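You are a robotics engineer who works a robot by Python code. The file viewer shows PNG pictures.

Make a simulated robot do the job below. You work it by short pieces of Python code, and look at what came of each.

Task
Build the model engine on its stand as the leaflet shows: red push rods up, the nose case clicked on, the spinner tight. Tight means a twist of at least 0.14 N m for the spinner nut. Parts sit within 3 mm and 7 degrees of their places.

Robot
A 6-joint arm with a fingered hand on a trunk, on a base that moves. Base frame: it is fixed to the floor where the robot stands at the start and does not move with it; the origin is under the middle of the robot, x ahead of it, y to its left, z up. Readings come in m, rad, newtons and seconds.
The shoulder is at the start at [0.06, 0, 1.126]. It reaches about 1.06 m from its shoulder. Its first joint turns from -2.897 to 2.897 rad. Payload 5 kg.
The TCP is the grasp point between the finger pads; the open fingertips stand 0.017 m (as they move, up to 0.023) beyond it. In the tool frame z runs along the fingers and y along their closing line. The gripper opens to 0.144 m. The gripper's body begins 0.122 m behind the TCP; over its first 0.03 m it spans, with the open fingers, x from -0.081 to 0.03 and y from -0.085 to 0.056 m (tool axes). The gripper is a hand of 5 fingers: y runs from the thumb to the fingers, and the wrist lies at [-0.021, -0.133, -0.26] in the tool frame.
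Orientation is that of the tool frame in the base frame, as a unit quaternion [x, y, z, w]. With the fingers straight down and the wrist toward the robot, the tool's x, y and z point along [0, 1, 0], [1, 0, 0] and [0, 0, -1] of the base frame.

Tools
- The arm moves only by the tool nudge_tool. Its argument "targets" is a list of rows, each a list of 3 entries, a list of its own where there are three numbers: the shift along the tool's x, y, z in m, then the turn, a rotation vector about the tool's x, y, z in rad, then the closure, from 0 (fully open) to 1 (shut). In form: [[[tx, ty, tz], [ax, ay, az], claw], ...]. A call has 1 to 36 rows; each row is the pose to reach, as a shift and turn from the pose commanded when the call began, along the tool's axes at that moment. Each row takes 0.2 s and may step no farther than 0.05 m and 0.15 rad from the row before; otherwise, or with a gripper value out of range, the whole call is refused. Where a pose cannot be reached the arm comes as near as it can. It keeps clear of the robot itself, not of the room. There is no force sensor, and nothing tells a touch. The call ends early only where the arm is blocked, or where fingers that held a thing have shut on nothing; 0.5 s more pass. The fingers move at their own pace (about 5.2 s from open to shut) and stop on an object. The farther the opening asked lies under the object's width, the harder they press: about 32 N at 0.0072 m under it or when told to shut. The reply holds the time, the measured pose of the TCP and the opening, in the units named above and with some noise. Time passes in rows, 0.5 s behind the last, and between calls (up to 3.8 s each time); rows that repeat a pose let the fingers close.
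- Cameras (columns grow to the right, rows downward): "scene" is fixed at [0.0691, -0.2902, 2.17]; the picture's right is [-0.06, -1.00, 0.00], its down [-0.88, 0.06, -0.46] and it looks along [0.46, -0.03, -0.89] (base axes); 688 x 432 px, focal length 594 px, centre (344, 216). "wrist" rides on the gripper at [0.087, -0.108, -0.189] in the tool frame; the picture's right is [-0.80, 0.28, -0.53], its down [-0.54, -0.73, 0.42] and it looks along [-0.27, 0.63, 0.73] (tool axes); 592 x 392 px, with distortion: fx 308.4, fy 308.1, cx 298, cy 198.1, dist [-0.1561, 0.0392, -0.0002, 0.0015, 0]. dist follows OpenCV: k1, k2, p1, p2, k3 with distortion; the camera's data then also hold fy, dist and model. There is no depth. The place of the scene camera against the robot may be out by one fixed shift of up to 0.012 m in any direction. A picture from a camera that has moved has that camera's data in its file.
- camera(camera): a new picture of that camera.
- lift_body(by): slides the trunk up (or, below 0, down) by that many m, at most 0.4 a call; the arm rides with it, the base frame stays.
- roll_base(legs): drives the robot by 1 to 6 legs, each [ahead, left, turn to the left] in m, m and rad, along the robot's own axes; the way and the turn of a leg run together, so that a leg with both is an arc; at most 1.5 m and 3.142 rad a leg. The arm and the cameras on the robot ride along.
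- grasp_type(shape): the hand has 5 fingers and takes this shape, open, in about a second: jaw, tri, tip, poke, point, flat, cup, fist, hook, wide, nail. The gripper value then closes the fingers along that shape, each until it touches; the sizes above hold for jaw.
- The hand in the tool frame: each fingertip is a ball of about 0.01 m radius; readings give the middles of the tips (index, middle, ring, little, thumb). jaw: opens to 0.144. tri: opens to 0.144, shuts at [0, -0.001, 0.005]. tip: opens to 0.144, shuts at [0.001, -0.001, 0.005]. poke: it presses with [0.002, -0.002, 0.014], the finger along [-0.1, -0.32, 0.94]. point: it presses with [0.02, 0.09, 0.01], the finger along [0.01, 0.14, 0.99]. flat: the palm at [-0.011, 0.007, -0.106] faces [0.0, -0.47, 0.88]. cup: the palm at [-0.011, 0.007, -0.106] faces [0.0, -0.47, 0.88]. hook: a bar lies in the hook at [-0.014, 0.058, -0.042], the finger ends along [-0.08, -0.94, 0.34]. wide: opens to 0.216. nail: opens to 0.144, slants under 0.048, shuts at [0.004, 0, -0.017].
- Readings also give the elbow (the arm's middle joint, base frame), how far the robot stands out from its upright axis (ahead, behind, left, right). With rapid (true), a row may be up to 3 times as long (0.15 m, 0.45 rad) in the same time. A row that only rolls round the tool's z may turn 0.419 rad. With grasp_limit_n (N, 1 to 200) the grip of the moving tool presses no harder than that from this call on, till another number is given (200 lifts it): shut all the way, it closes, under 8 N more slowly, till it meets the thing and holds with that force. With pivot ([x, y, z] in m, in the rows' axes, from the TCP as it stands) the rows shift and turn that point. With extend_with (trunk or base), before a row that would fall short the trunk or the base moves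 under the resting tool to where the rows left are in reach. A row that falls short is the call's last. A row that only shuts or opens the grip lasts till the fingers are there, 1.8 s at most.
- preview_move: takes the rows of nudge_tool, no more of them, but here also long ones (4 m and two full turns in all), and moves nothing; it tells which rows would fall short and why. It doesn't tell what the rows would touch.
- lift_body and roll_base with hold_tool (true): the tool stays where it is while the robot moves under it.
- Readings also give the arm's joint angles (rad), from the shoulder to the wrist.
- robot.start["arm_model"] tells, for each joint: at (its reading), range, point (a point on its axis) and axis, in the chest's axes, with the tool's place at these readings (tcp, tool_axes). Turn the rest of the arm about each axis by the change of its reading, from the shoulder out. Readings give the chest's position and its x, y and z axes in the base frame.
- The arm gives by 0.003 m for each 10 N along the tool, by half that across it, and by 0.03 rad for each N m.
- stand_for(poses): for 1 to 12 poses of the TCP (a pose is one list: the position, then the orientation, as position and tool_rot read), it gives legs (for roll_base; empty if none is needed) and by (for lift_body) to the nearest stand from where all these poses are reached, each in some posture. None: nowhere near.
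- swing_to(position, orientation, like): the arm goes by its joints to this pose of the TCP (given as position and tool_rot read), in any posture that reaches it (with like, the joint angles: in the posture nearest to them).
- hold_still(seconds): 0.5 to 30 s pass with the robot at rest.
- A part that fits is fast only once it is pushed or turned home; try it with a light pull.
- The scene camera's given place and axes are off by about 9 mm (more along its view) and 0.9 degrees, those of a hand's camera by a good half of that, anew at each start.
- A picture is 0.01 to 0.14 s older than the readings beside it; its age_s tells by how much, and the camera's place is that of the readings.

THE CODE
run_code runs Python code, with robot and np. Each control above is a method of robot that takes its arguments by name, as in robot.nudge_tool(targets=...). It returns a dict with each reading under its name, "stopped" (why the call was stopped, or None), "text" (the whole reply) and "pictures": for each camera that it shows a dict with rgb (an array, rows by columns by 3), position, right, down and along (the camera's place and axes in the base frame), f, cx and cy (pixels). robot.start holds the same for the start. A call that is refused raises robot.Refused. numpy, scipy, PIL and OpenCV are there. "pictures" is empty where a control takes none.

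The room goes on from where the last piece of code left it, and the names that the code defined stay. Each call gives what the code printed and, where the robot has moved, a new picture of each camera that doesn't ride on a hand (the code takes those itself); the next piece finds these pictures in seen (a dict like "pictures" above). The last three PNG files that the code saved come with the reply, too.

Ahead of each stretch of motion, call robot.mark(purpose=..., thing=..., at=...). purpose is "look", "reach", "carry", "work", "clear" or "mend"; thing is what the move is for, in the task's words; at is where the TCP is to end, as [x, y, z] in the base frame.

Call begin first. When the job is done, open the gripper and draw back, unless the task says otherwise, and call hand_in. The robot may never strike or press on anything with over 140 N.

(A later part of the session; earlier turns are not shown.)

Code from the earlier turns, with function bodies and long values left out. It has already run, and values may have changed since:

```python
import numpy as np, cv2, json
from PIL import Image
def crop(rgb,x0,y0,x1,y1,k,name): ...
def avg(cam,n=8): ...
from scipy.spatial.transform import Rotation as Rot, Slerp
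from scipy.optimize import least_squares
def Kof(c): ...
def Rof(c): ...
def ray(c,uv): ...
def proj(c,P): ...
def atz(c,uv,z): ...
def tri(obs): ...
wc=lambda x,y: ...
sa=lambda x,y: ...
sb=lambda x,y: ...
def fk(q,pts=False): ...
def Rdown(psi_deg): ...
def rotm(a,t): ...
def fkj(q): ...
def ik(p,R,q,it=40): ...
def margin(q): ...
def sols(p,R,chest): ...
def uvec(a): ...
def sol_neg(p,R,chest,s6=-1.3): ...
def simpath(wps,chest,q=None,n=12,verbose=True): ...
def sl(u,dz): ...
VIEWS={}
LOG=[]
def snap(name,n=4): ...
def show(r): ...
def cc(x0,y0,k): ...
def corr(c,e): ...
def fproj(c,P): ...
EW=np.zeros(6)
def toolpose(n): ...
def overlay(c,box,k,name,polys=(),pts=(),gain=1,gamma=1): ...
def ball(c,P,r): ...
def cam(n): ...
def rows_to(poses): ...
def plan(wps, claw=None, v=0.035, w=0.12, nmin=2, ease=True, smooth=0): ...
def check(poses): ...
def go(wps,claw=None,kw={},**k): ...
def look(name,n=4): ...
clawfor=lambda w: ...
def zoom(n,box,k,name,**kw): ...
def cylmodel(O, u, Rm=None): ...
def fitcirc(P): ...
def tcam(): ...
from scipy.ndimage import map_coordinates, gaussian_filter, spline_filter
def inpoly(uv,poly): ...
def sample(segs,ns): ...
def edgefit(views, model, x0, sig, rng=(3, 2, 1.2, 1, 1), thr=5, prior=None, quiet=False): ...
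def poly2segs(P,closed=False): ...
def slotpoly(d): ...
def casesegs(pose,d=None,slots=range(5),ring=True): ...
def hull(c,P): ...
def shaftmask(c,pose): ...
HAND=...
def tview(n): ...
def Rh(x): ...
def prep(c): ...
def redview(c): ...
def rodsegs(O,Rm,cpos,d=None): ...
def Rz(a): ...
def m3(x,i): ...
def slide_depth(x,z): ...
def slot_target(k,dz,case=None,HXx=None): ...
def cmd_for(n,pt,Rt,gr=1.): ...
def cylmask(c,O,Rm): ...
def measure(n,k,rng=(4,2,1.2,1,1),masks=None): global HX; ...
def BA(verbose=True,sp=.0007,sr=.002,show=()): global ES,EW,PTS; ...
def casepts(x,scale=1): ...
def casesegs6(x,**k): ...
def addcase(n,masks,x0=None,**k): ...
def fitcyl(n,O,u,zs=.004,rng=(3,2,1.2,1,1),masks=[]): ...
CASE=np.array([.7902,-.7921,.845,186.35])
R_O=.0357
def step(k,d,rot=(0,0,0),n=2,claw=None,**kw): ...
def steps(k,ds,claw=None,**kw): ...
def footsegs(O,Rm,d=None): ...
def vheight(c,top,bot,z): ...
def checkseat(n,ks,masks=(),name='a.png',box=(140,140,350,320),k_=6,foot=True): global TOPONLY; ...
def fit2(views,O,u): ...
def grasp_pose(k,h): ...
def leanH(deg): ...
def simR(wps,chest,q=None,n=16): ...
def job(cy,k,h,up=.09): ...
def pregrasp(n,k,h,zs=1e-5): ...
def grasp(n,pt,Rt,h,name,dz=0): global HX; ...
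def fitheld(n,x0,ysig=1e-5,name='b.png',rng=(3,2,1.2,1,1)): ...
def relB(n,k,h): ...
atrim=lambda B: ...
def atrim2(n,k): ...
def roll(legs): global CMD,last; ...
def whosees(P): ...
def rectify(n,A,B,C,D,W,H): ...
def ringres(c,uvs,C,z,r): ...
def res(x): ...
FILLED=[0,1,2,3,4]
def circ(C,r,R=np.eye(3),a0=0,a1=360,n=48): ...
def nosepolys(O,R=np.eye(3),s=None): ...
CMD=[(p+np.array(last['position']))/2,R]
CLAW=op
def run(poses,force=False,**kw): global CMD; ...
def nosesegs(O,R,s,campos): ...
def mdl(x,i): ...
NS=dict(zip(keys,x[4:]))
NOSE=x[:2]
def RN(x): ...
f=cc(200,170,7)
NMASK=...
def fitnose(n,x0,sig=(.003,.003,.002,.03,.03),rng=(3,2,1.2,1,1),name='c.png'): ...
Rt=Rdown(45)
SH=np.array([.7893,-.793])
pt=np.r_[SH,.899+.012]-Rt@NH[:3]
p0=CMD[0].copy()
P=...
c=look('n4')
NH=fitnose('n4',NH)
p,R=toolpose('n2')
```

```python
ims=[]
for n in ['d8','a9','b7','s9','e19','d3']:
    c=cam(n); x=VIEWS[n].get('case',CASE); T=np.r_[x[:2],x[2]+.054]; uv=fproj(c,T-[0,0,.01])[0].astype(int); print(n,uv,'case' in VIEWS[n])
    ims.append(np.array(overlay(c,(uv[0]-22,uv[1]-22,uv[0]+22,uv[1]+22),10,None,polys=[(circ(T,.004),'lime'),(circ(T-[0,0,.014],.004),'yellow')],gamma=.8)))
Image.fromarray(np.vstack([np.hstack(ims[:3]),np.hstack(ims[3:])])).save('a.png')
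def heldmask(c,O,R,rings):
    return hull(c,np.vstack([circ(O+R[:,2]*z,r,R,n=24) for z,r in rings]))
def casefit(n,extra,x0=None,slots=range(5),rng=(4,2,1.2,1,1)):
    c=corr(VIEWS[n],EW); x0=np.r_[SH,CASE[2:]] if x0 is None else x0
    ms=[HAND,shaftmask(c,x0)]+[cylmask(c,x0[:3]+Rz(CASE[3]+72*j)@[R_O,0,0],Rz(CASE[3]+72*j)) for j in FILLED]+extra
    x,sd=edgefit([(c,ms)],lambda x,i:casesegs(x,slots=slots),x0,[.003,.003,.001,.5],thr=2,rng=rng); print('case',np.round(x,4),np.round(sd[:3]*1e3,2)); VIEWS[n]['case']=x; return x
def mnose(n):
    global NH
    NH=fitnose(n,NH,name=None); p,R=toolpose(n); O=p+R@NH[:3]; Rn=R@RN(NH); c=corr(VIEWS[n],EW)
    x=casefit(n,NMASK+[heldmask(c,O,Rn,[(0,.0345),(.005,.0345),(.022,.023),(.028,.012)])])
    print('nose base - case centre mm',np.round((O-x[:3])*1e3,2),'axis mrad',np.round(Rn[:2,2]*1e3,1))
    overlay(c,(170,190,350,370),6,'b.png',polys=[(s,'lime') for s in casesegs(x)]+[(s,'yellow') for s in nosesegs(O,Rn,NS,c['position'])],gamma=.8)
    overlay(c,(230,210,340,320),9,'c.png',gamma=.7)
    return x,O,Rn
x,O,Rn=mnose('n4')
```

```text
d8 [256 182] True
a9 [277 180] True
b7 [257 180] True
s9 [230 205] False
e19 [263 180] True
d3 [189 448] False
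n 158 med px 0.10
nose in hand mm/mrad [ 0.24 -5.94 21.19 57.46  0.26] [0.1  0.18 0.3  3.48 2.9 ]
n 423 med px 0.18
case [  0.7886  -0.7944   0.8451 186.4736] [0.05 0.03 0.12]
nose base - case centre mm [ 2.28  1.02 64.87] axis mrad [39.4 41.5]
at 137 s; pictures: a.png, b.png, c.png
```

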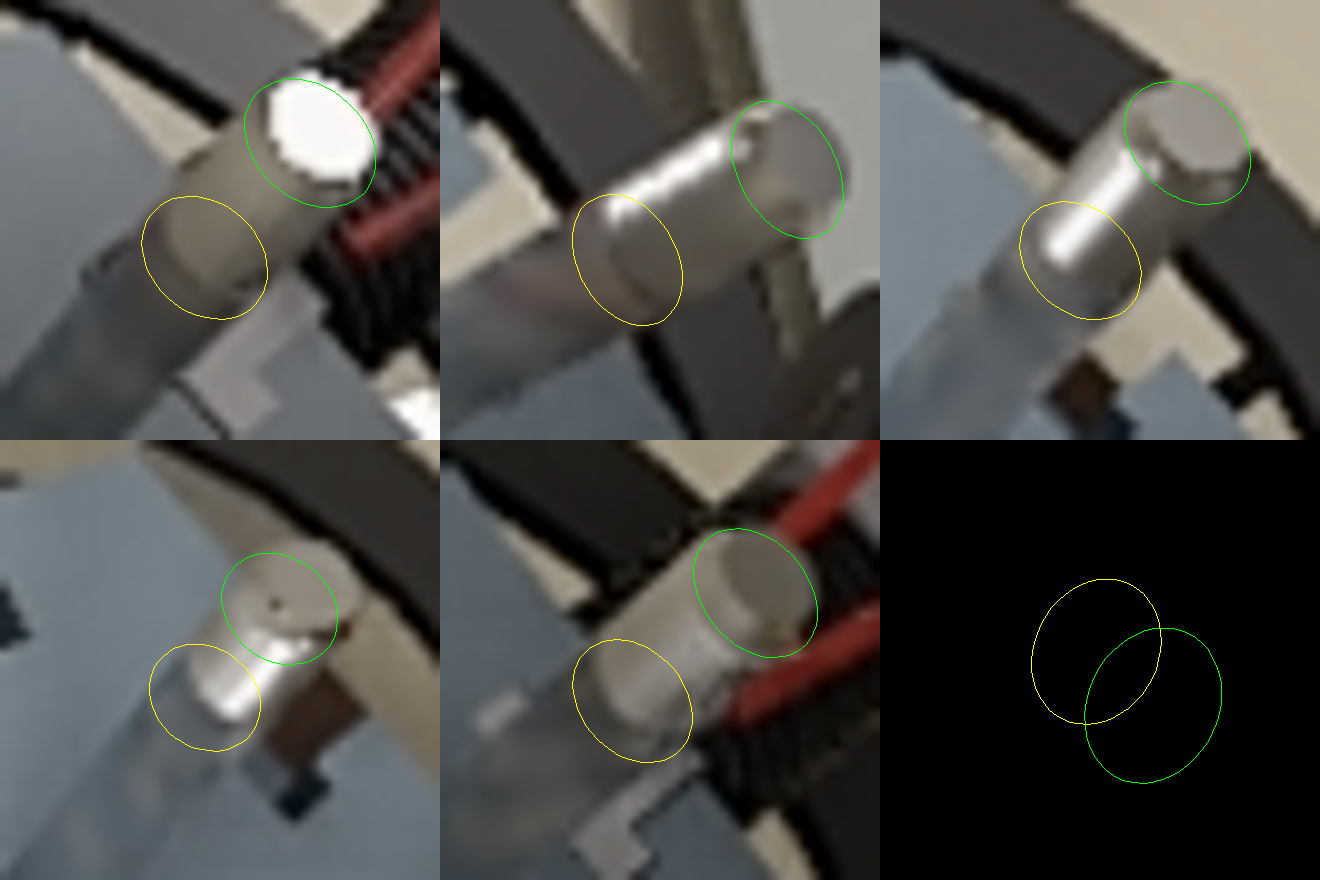

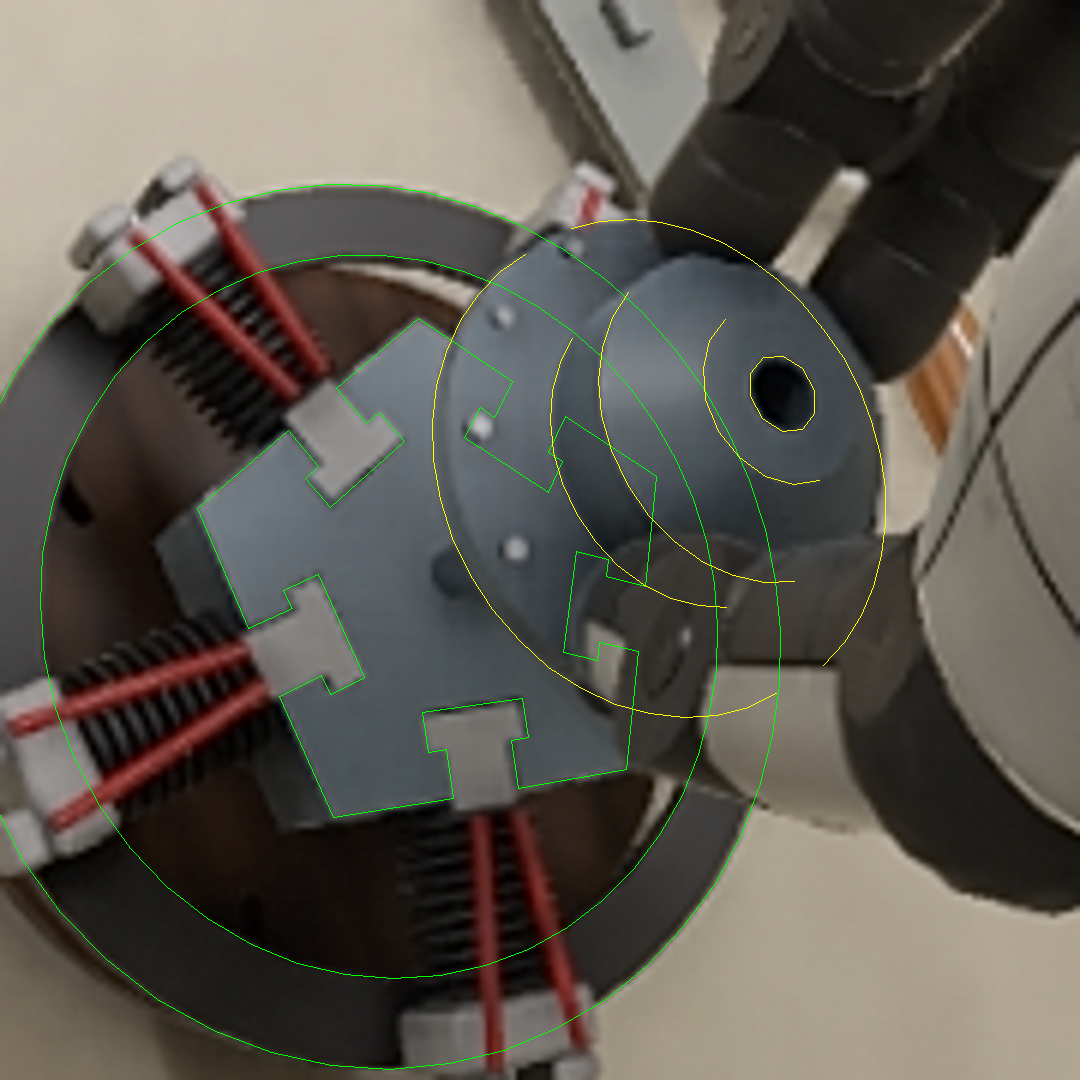

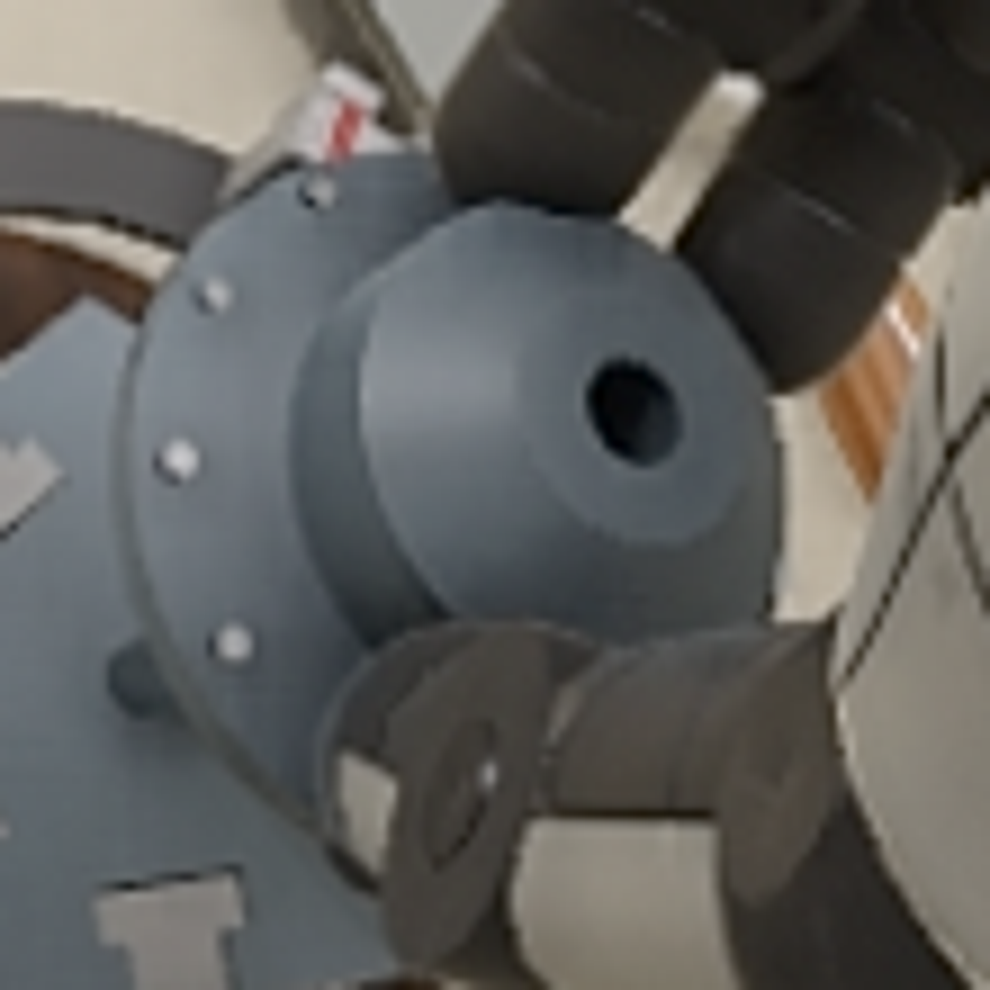

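```python
def align(n,O,Rn,target,gr=1.):
    # new command so that the held point O goes to target and axis Rn[:,2] goes vertical
    p,R=toolpose(n); a=np.cross(Rn[:,2],[0,0,1]); dR=Rot.from_rotvec(a*gr).as_matrix()
    pt=np.array(target)-dR@(O-p); return CMD[0]+(pt-p),dR@CMD[1]
pc,Rc=align('n4',O,Rn,x[:3]+[0,0,.0575]); print(pc-CMD[0])
go([(pc,Rc)],nmin=3); look('n5'); x,O,Rn=mnose('n5')
```

```text
[-0.0031 -0.0019 -0.0071]
rows 3 end q [ 0.91  0.51  1.77 -1.98 -1.32  1.36] min|q6| 1.28 margin 0.79 err 0.0000 maxstep 0.02
t 138.1 stopped None cmd [ 0.7907 -0.7907  0.9254] meas-cmd mm [-0.4  1.5  0.8] rot mrad [ 1.9 -2.3 -3.1] width 0.0301 chest [0.3067, -0.4827, 1.125]
n5 camTCP-cmd mm [1.9 0.  0.2] rot [ 3.3 -1.6 -1.2] tips [[12.7, 21.5, 5.5], [-13.8, 21.2, 6.1], [-1.1, -32.7, 3.8]]
n 159 med px 0.11
nose in hand mm/mrad [ 0.24 -5.8  21.28 54.89  1.38] [0.1  0.18 0.3  3.69 2.92]
n 417 med px 0.18
case [  0.7888  -0.7939   0.846  186.458 ] [0.05 0.03 0.12]
nose base - case centre mm [ 0.41  0.23 58.02] axis mrad [-1.1 -6.9]
at 138 s; pictures: scene, b.png, c.png
```

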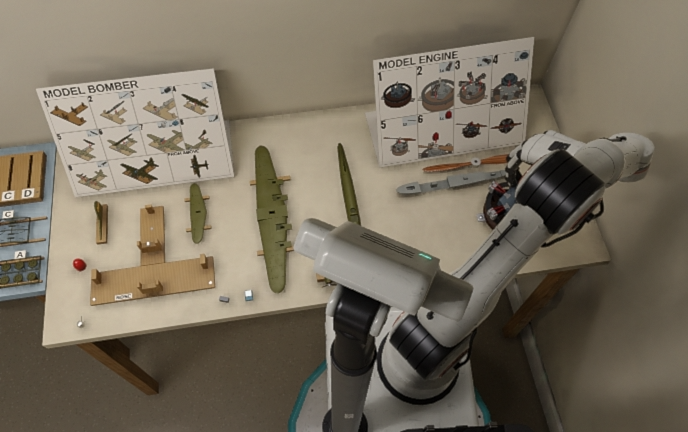

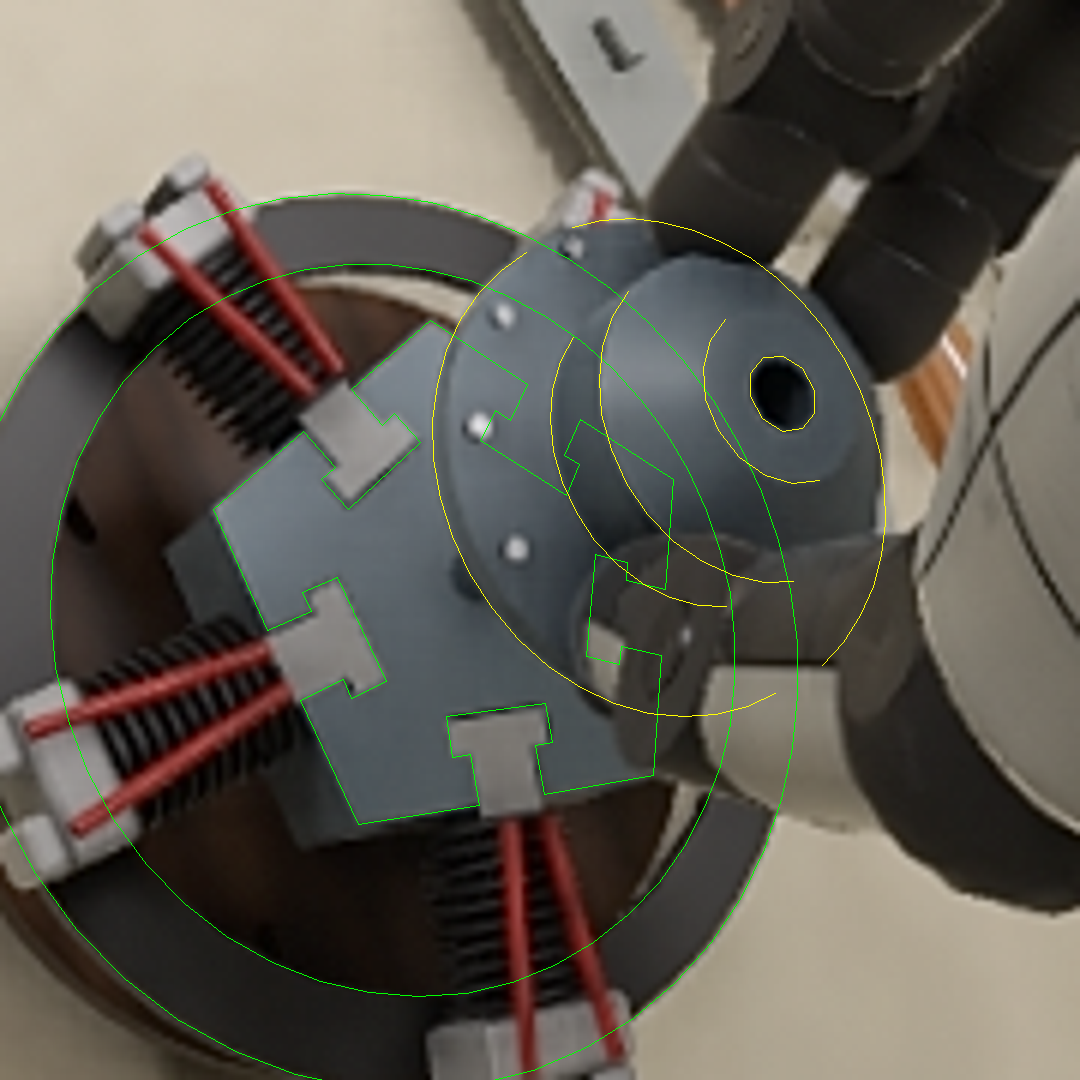

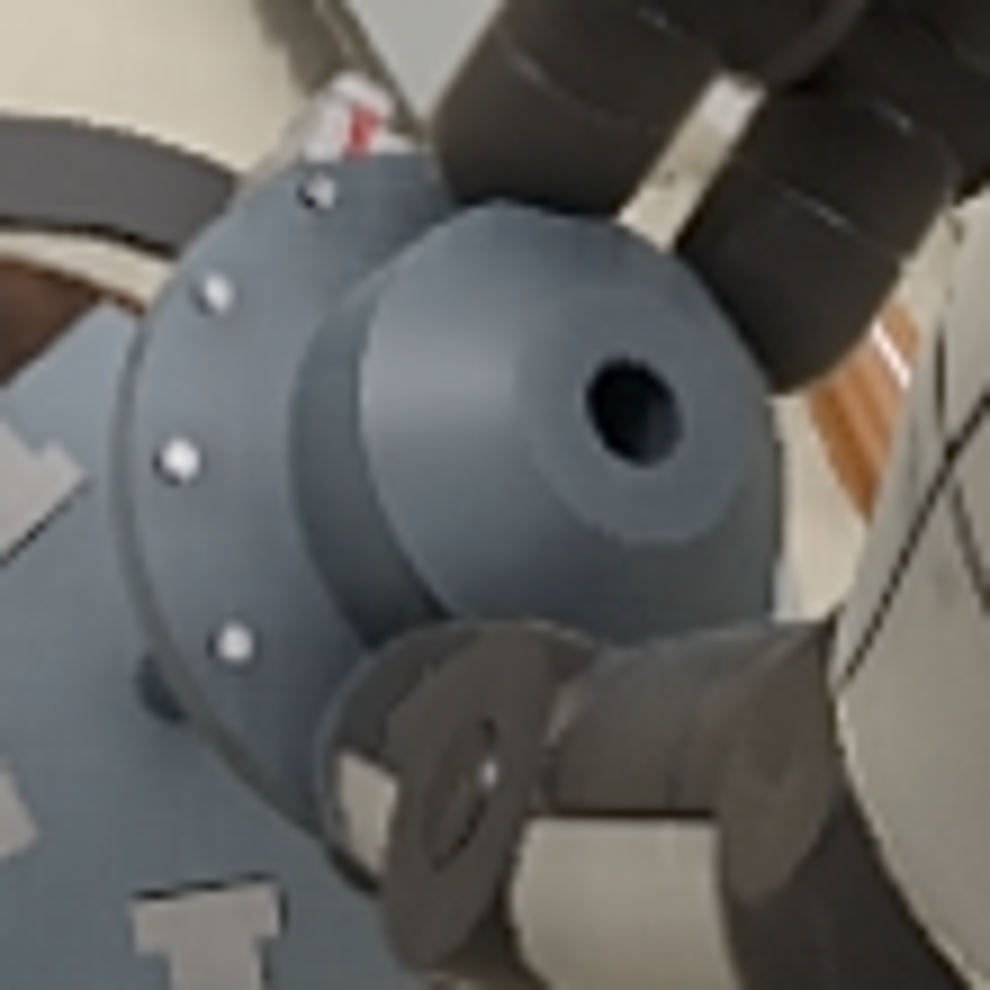

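```python
def mv(ds,claw=None,**kw): return run([(CMD[0]+np.array(d)*1e-3,CMD[1],CLAW if claw is None else claw) for d in ds],**kw)
mv([[-.3,-.2,-2],[-.3,-.2,-4.5],[-.3,-.2,-7],[-.3,-.2,-9]]); look('n6'); x,O,Rn=mnose('n6')
```

```text
rows 4 end q [ 0.91  0.52  1.77 -1.98 -1.31  1.34] min|q6| 1.31 margin 0.79 err 0.0000 maxstep 0.01
t 139.1 stopped None cmd [ 0.7904 -0.7909  0.9164] meas-cmd mm [ 1.  -0.2 -0.6] rot mrad [ 3.4  1.3 -1.2] width 0.0301 chest [0.3067, -0.4827, 1.125]
n6 camTCP-cmd mm [ 1.8 -0.1 -0.7] rot [ 3.1  0.3 -0.1] tips [[12.7, 21.5, 5.5], [-13.8, 21.2, 6.1], [-1.1, -32.7, 3.8]]
n 154 med px 0.10
nose in hand mm/mrad [ 0.26 -5.74 21.37 56.4   2.51] [0.1  0.18 0.31 3.62 2.94]
n 405 med px 0.10
case [  0.7885  -0.7933   0.8451 186.3111] [0.05 0.03 0.11]
nose base - case centre mm [ 0.31 -0.62 49.05] axis mrad [ 2.6 -6.5]
at 139 s; pictures: scene, b.png, c.png
```

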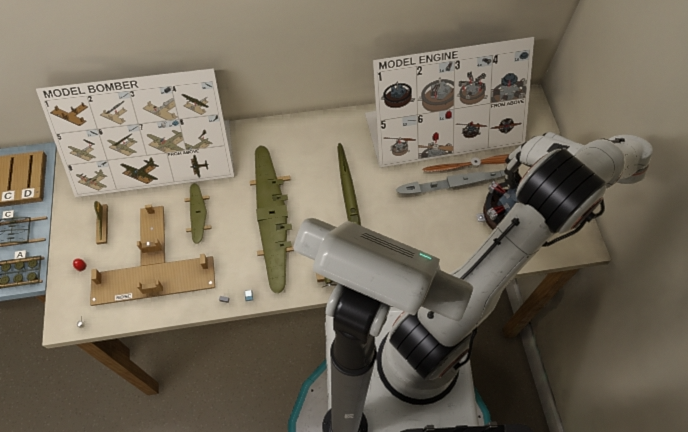

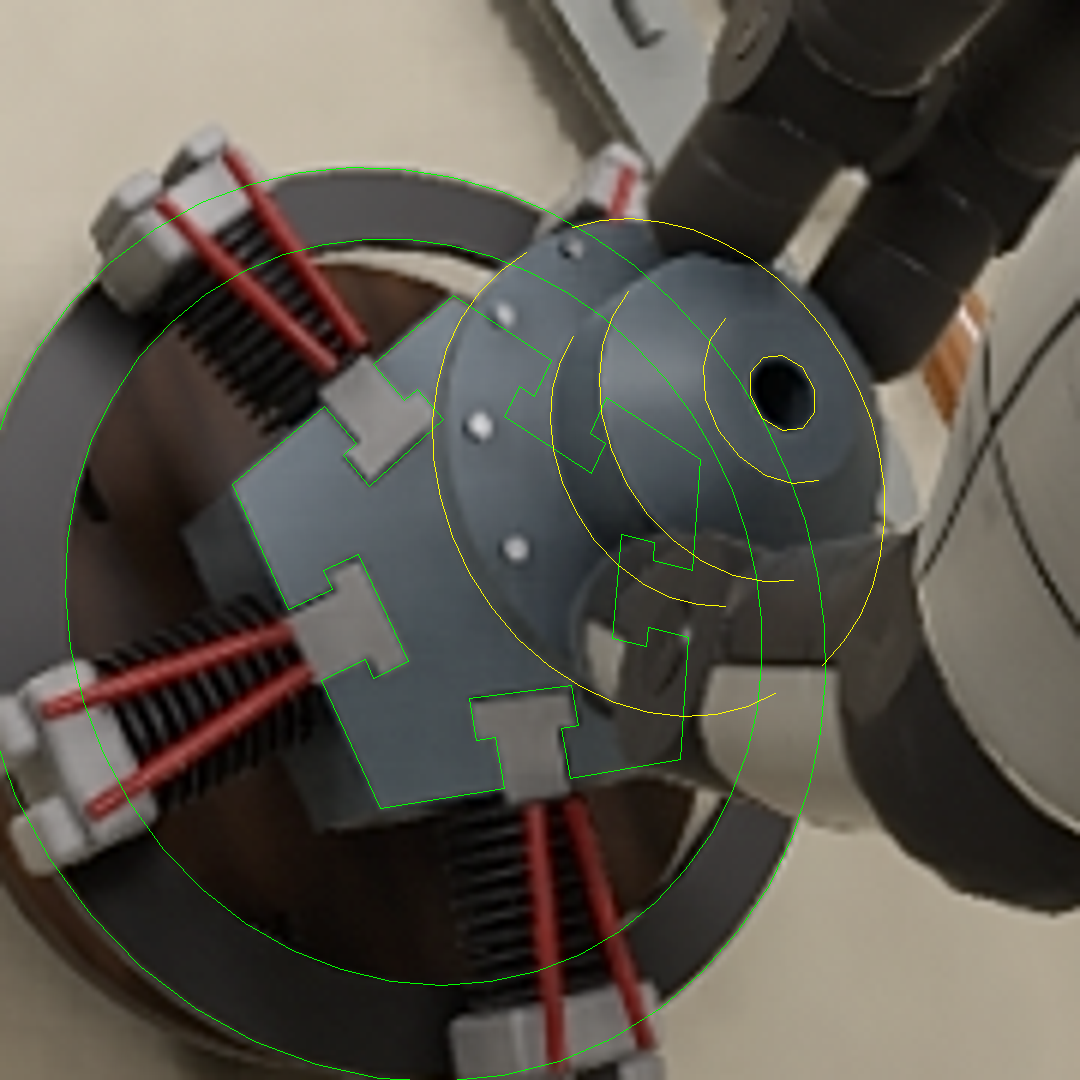

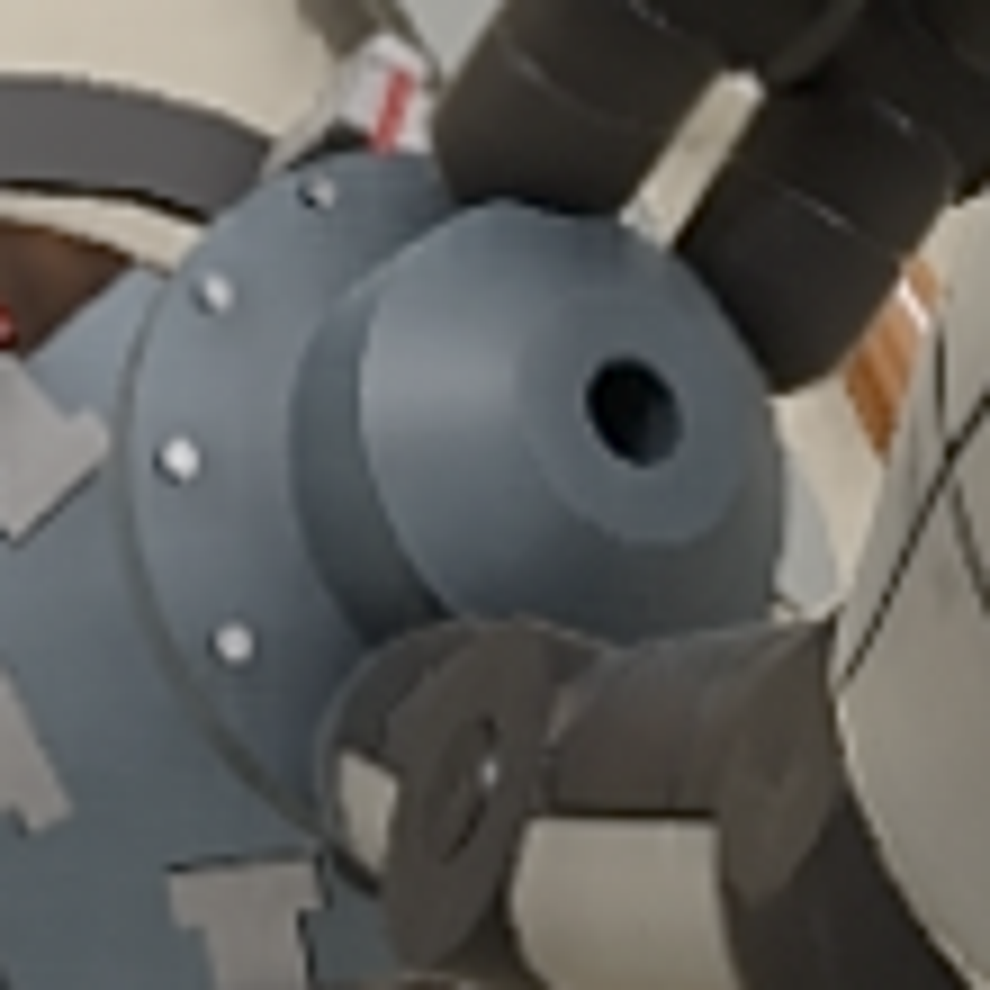

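```python
mv([[-.1,.3,-4],[-.2,.4,-10],[-.2,.4,-18],[-.2,.4,-27],[-.2,.4,-35],[-.2,.4,-42],[-.2,.4,-46],[-.2,.4,-49]]); look('n7'); x,O,Rn=mnose('n7')
```

```text
rows 8 end q [ 0.91  0.61  1.78 -1.97 -1.23  1.24] min|q6| 1.23 margin 0.78 err 0.0002 maxstep 0.02
t 141.2 stopped None cmd [ 0.7902 -0.7905  0.8674] meas-cmd mm [-0.   0.7 -0.4] rot mrad [-1.8 -0.8 -3.2] width 0.0307 chest [0.3068, -0.4827, 1.125]
n7 camTCP-cmd mm [ 2.4  0.2 -0.6] rot [-0.1 -3.3 -1.1] tips [[12.0, 21.2, 4.4], [-11.6, 21.4, 4.8], [-0.5, -32.8, 4.6]]
n 127 med px 0.20
nose in hand mm/mrad [ -2.35   0.32  27.47 -29.84 -11.16] [0.12 0.22 0.36 4.6  3.25]
n 289 med px 0.18
case [  0.7894  -0.7936   0.8443 186.15  ] [0.04 0.03 0.11]
nose base - case centre mm [ 6.25  2.95 -4.82] axis mrad [-71.7 -54.4]
at 141 s; pictures: scene, b.png, c.png
```

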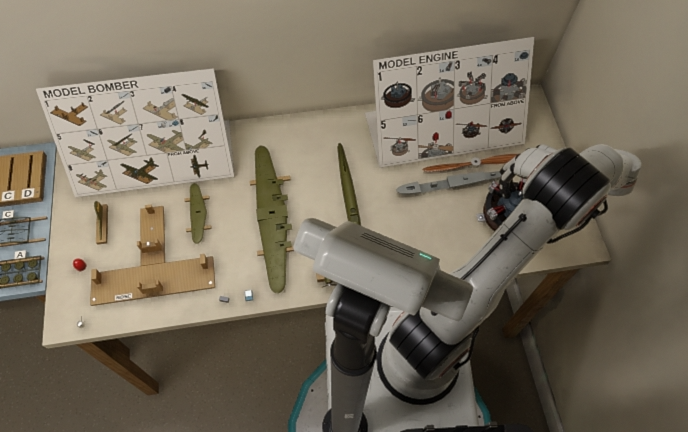

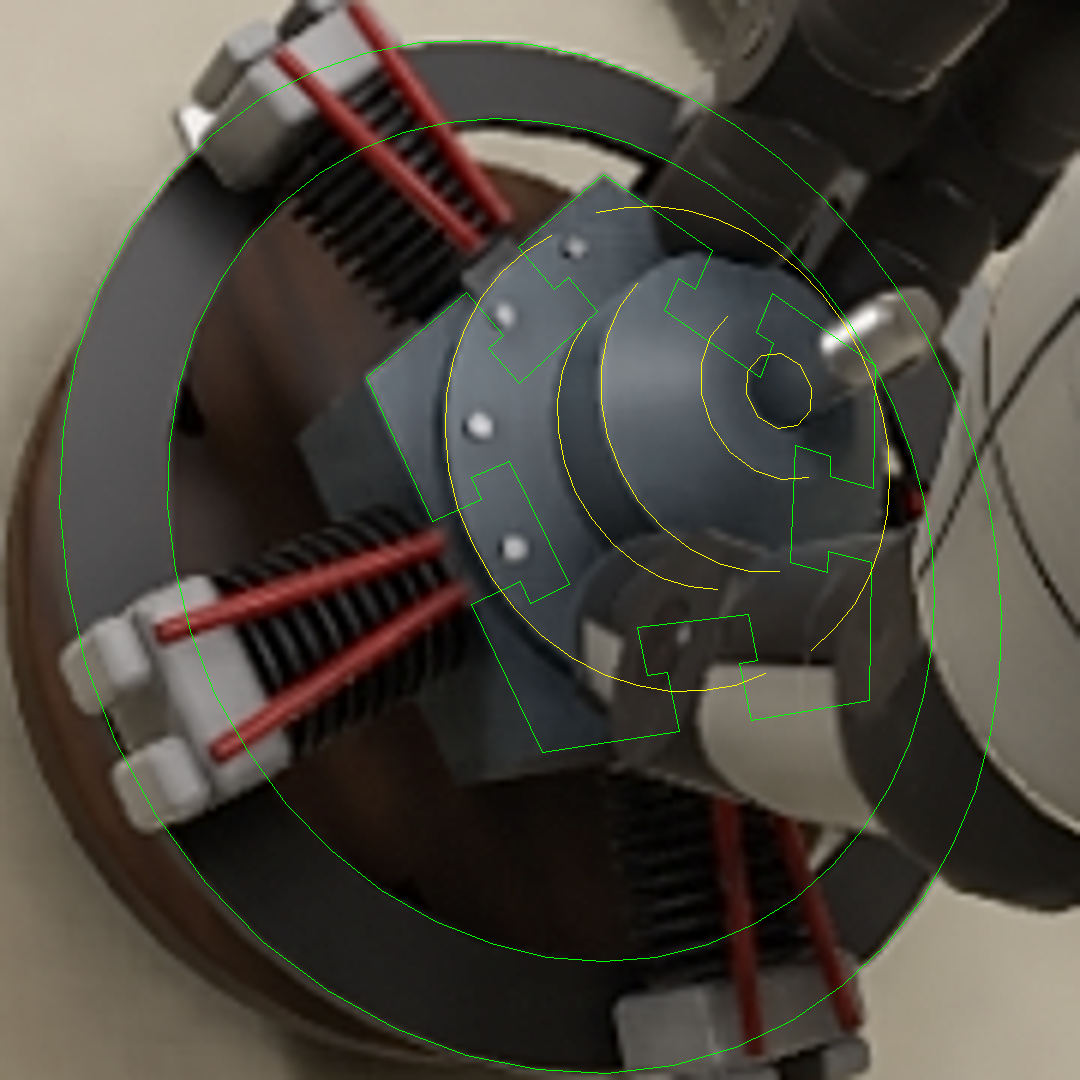

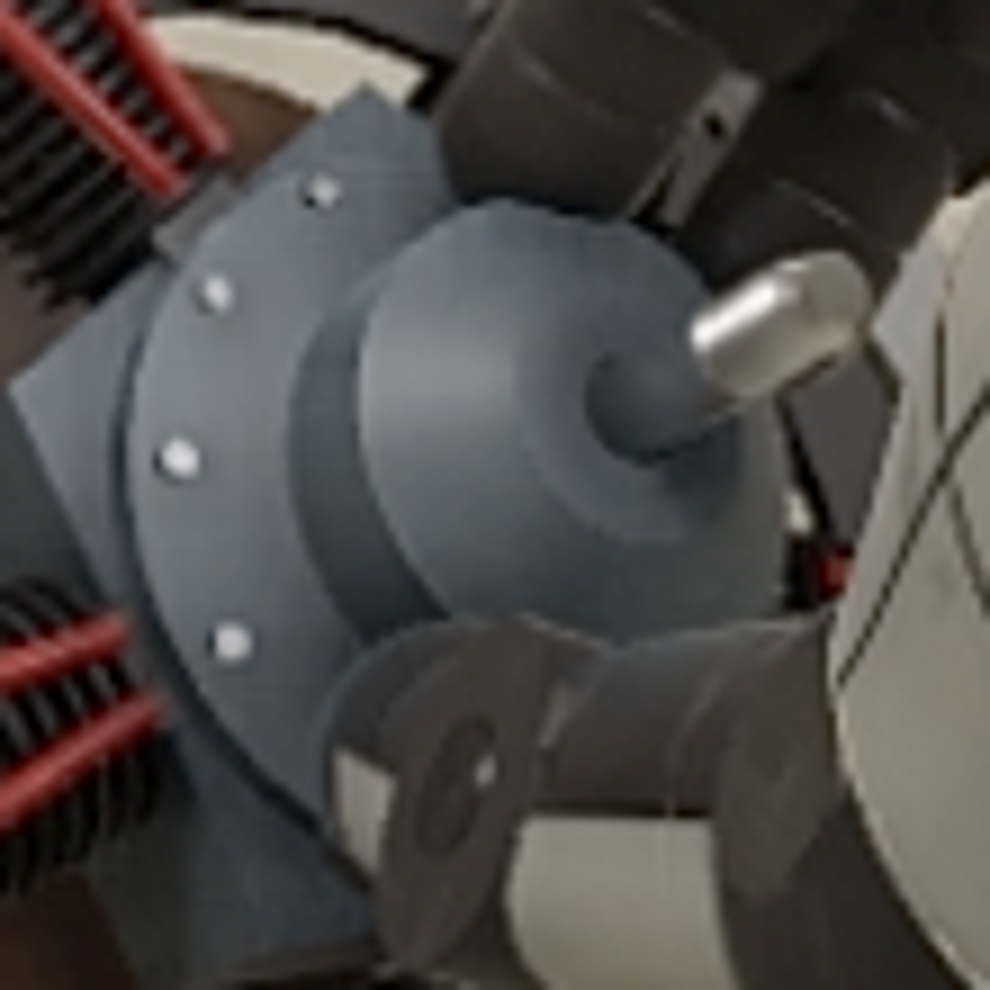

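```python
NH=np.array([.25,-5.8,21.3,56,1.5])*1e-3
robot.mark(purpose='work',thing='nose case',at=[float(CMD[0][0]),float(CMD[0][1]),float(CMD[0][2]-.001)])
ZN=CMD[0][2]
mv([[0,0,-3],[0,0,-6],[0,0,-8.5],[0,0,-10.5]]); look('n8')
def blob(n,uv,r=3):
    g=VIEWS[n]['rgb'].astype(float).mean(2); u,v=uv
    for _ in range(4):
        i,j=int(round(v)),int(round(u)); w=g[i-r:i+r+1,j-r:j+r+1]; w=np.clip(w-(np.median(w)+w.max())/2+5,0,None); yy,xx=np.mgrid[i-r:i+r+1,j-r:j+r+1]; u,v=(w*xx).sum()/w.sum(),(w*yy).sum()/w.sum()
    return np.array([u,v])
f=cc(230,210,9); BOLTS=[f(215,293),f(181,459),f(233,643)]
def mn2(n):
    p,R=toolpose(n); O=p+R@NH[:3]; Rn=R@RN(NH); c=corr(VIEWS[n],EW)
    x=casefit(n,NMASK+[heldmask(c,O,Rn,[(0,.0355),(.005,.0355),(.022,.023),(.028,.012)])])
    print(n,'unslipped nose base - case mm',np.round((O-x[:3])*1e3,2),'bolts',np.round([blob(n,b)-blob('n6',b) for b in BOLTS],2).tolist())
    # bolt heights above the case, taking their radius as known
    B6=[]
    p6,R6=toolpose('n6'); O6=p6+R6@NH[:3]; c6=corr(VIEWS['n6'],EW); hs=[]
    for b in BOLTS:
        q=atz(c6,blob('n6',b),O6[2]+.007)-O6; rb=np.linalg.norm(q[:2])
        from scipy.optimize import brentq
        hs.append(brentq(lambda h:np.linalg.norm(atz(c,blob(n,b),x[2]+.007+h)[:2]-x[:2])-rb,-.008,.015)*1e3 if b is not BOLTS[0] else np.nan)
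    print('gap by bolts mm',np.round(hs,2))
    overlay(c,(200,200,350,340),7,'c.png',gamma=.7); return x
mn2('n7'); mn2('n8')
```

```text
rows 4 end q [ 0.91  0.63  1.78 -1.96 -1.21  1.22] min|q6| 1.21 margin 0.78 err 0.0000 maxstep 0.01
t 142.1 stopped None cmd [ 0.7902 -0.7905  0.8569] meas-cmd mm [ 1.4  0.  10.5] rot mrad [-5.5  0.7 -3.2] width 0.032 chest [0.3064, -0.4818, 1.1264]
n8 camTCP-cmd mm [ 1.6  0.5 10. ] rot [-6.9 -1.3 -1.4] tips [[11.4, 22.4, 5.2], [-11.7, 22.1, 5.5], [-0.5, -32.8, 4.6]]
n 289 med px 0.10
case [  0.7894  -0.7936   0.8443 186.1456] [0.04 0.03 0.11]
n7 unslipped nose base - case mm [-0.18  0.22  0.97] bolts [[0.02, 0.02], [-0.06, -0.01], [-0.38, -0.19]]
gap by bolts mm [ nan 0.18 0.29]
n 294 med px 0.16
case [  0.7883  -0.7929   0.8454 185.917 ] [0.04 0.03 0.11]
n8 unslipped nose base - case mm [ 0.02 -0.32 -0.03] bolts [[0.43, -0.52], [0.22, -0.61], [0.16, -0.92]]
gap by bolts mm [ nan 0.4  0.72]
at 142 s; pictures: scene, c.png
```

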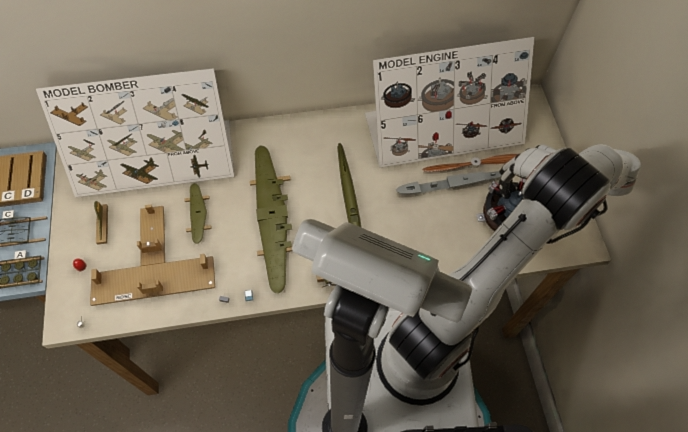

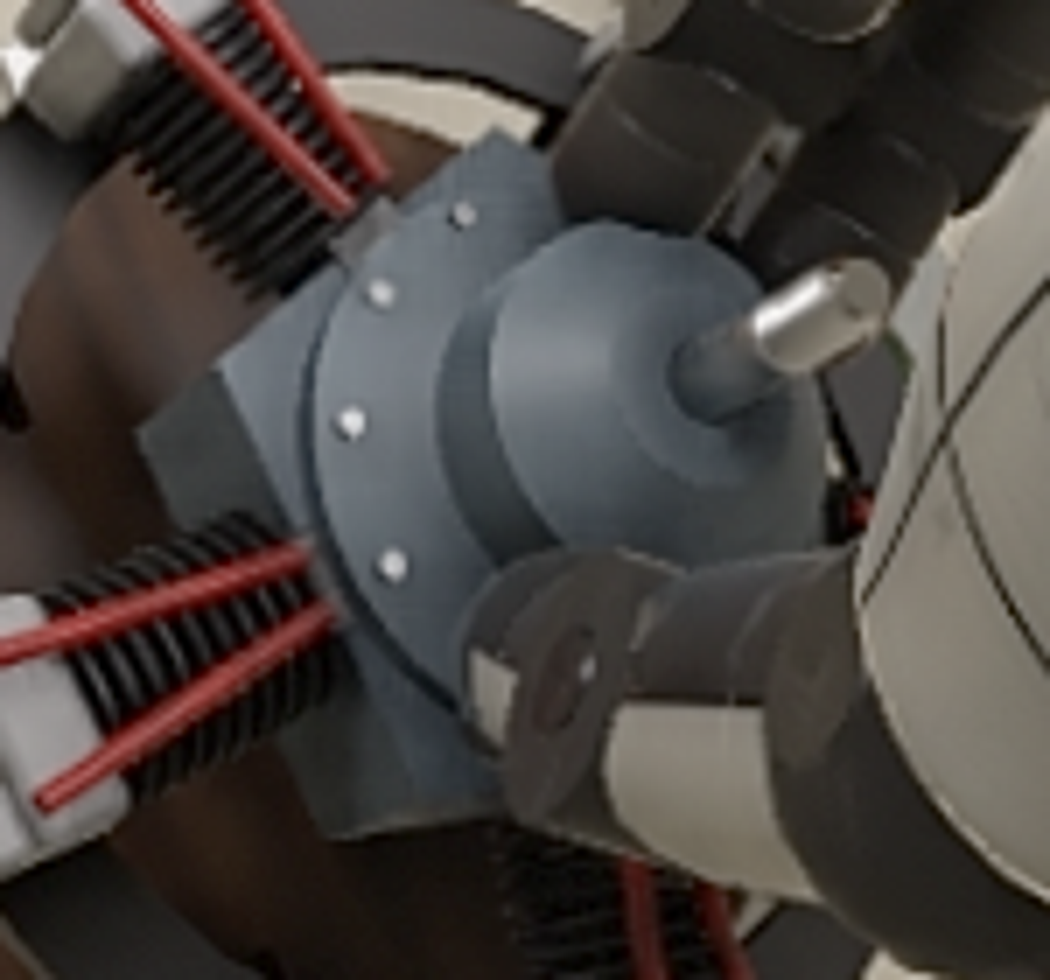

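```python
d=(ZN-CMD[0][2])*1e3
mv([[0,0,d*.45],[0,0,d-1.5],[0,0,d+.5],[0,0,d+2]]); look('n9'); mn2('n9')
def shiftpatch(a,b,box):
    x0,y0,x1,y1=box; A=VIEWS[a]['rgb'].astype(float).mean(2); B=VIEWS[b]['rgb'].astype(float).mean(2); yy,xx=np.mgrid[y0:y1,x0:x1]; T=A[y0:y1,x0:x1]
    def r(z): return (map_coordinates(B,[yy+z[1],xx+z[0]],order=3)*z[2]+z[3]-T).ravel()
    best=min(((np.std(r([dx,dy,1,0])),dx,dy) for dx in range(-4,5) for dy in range(-4,5)))
    return np.round(least_squares(r,[best[1]+.01,best[2]+.01,1,0]).x[:2],2)
for n in ('n8','n9'):
    print(n,'shaft',shiftpatch('n7',n,(305,236,328,256)),'bolts',shiftpatch('n7',n,(245,236,262,288)),'rods',shiftpatch('n7',n,(215,272,246,298)),'corner',shiftpatch('n7',n,(226,246,240,262)))
```

```text
rows 4 end q [ 0.91  0.61  1.78 -1.97 -1.23  1.24] min|q6| 1.22 margin 0.78 err 0.0001 maxstep 0.01
t 143.1 stopped None cmd [ 0.7902 -0.7905  0.8694] meas-cmd mm [ 0.9 -1.8 -1.6] rot mrad [ 3.4  1.3 -1.2] width 0.0308 chest [0.3073, -0.4827, 1.1251]
n9 camTCP-cmd mm [ 0.5  0.1 -2.9] rot [ 2.1  2.6 -0.9] tips [[11.8, 22.2, 6.4], [-11.7, 22.1, 5.5], [0.2, -33.1, 3.9]]
n 296 med px 0.15
case [  0.7875  -0.7927   0.8447 186.1769] [0.04 0.04 0.1 ]
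n9 unslipped nose base - case mm [-0.29 -0.68  0.23] bolts [[0.2, -0.7], [0.12, -0.89], [0.14, -1.14]]
gap by bolts mm [ nan 0.47 0.57]
n8 shaft [ 0.51 -0.86] bolts [ 0.38 -0.7 ] rods [ 0.04 -1.04] corner [ 0.11 -1.24]
n9 shaft [ 0.09 -1.4 ] bolts [ 0.29 -0.94] rods [ 0.02 -1.45] corner [ 0.11 -1.34]
at 143 s; pictures: scene, c.png
```

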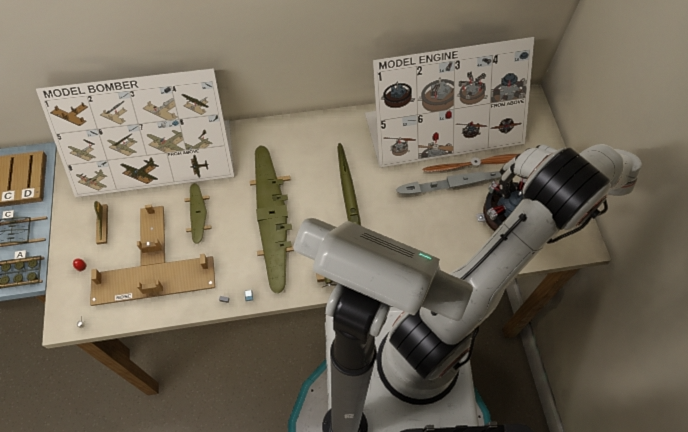

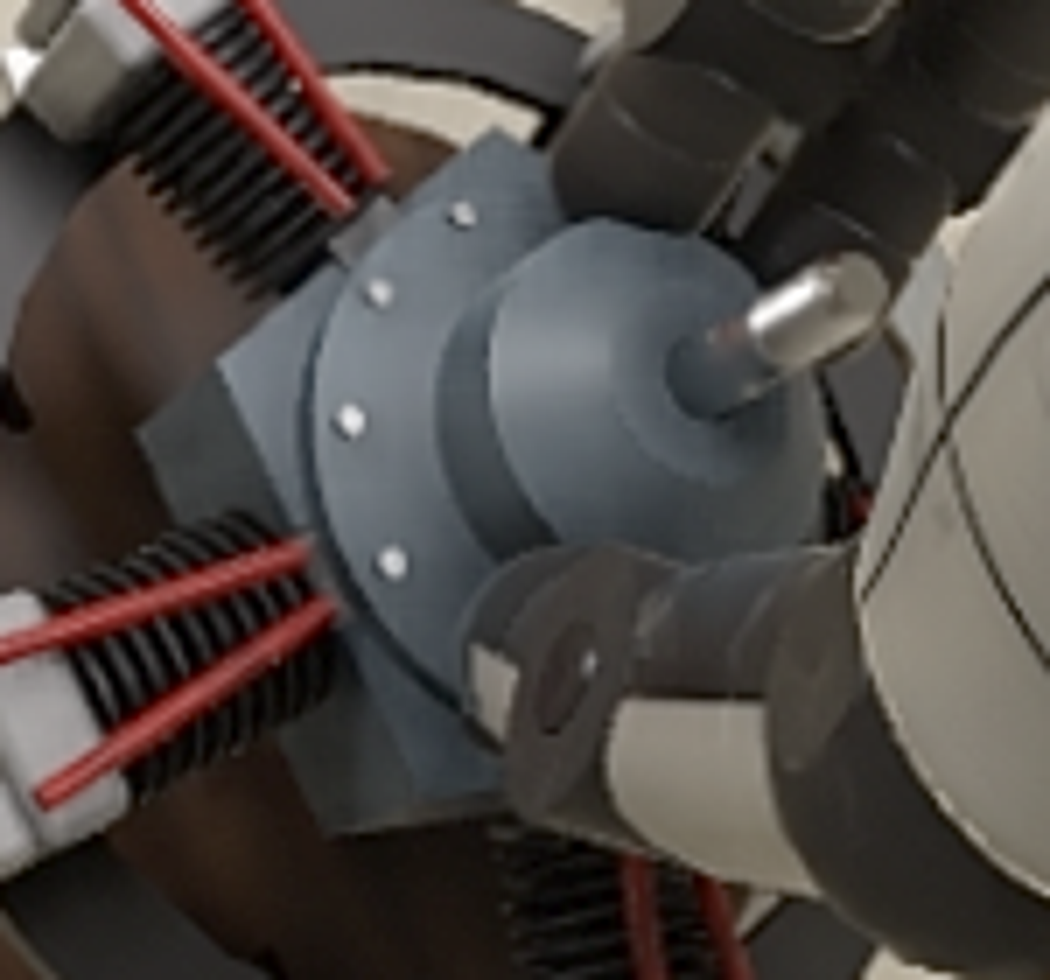

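```python
for i in range(1,len(LOG)):
    d=LOG[i][0]-LOG[i-1][0]; e=np.array(LOG[i][2]['position'])-LOG[i][0]
    if d[2]>0.0005: print(i,LOG[i][2]['time_s'],np.round(d*1e3,1),np.round(e*1e3,1))
```

```text
4 19.8 [  58.6 -146.8  136.7] [ 0.3 -4.1 -0.1]
9 24.7 [-0.  -0.7  1. ] [-0.8 -2.4  2. ]
13 28.9 [-2. -0. 40.] [ 0.4 -1.8  2.4]
16 40.3 [  75.4 -269.7   62.6] [-1.  -1.6  1.1]
19 42.7 [ 0.1 -0.6  0.7] [-0.2 -1.6  1.8]
24 61.0 [-124.1 -485.2   63.2] [ 0.1 -3.   0.5]
29 65.0 [0.7 0.6 1.2] [-1.2 -3.9  1.4]
30 65.8 [-0.1  0.9  1. ] [-0.3 -3.  -0.9]
33 68.1 [-0.8 -0.8  1. ] [-1.  -2.7 -0.1]
36 70.7 [ 0.  -0.   0.6] [-0.8 -3.1  1.2]
38 72.1 [-0.6  0.8  1. ] [-0.  -3.9  3. ]
41 79.3 [ -3.5 156.1 117.3] [-0.8 -0.8 -0.1]
44 91.9 [  82.8 -311.5   64.2] [0.9 0.9 0.8]
54 113.7 [  49.9 -597.3  124.5] [-1.  -1.   1.5]
60 122.9 [-51.3 466.6  11. ] [  48.5 -464.9   -0.1]
64 137.0 [  15.4 -501.3  130.9] [ 0.8  0.6 -1.6]
69 143.1 [ 0.   0.  12.5] [ 0.9 -1.8 -1.6]
at 143 s; pictures: none, as the robot has not moved
```

```python
mv([[0,0,1.1],[0,0,2.2]]); look('n10'); mn2('n10')
n='n10'; print(n,'shaft',shiftpatch('n9',n,(305,236,328,256)),'bolts',shiftpatch('n9',n,(245,236,262,288)),'rods',shiftpatch('n9',n,(215,272,246,298)),'corner',shiftpatch('n9',n,(226,246,240,262)))
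```

```text
rows 2 end q [ 0.91  0.6   1.78 -1.97 -1.24  1.25] min|q6| 1.23 margin 0.78 err 0.0000 maxstep 0.01
t 144.1 stopped None cmd [ 0.7902 -0.7905  0.8716] meas-cmd mm [-0.1 -1.  -0.6] rot mrad [ 3.4  1.3 -1.2] width 0.0302 chest [0.3071, -0.4827, 1.1254]
n10 camTCP-cmd mm [-0.4 -0.4 -2. ] rot [ 2.5 -0.4 -0.5] tips [[11.8, 22.2, 6.4], [-11.7, 22.1, 5.5], [0.2, -33.1, 3.9]]
n 293 med px 0.10
case [  0.787   -0.7936   0.844  186.2819] [0.04 0.03 0.11]
n10 unslipped nose base - case mm [-0.67 -0.27  4.04] bolts [[0.25, -0.75], [0.17, -0.97], [-0.07, -1.13]]
gap by bolts mm [ nan 3.22 3.49]
n10 shaft [-2.61  2.34] bolts [-0.08 -0.02] rods [-1.36  1.77] corner [-1.41  2.1 ]
at 144 s; pictures: scene, c.png
```

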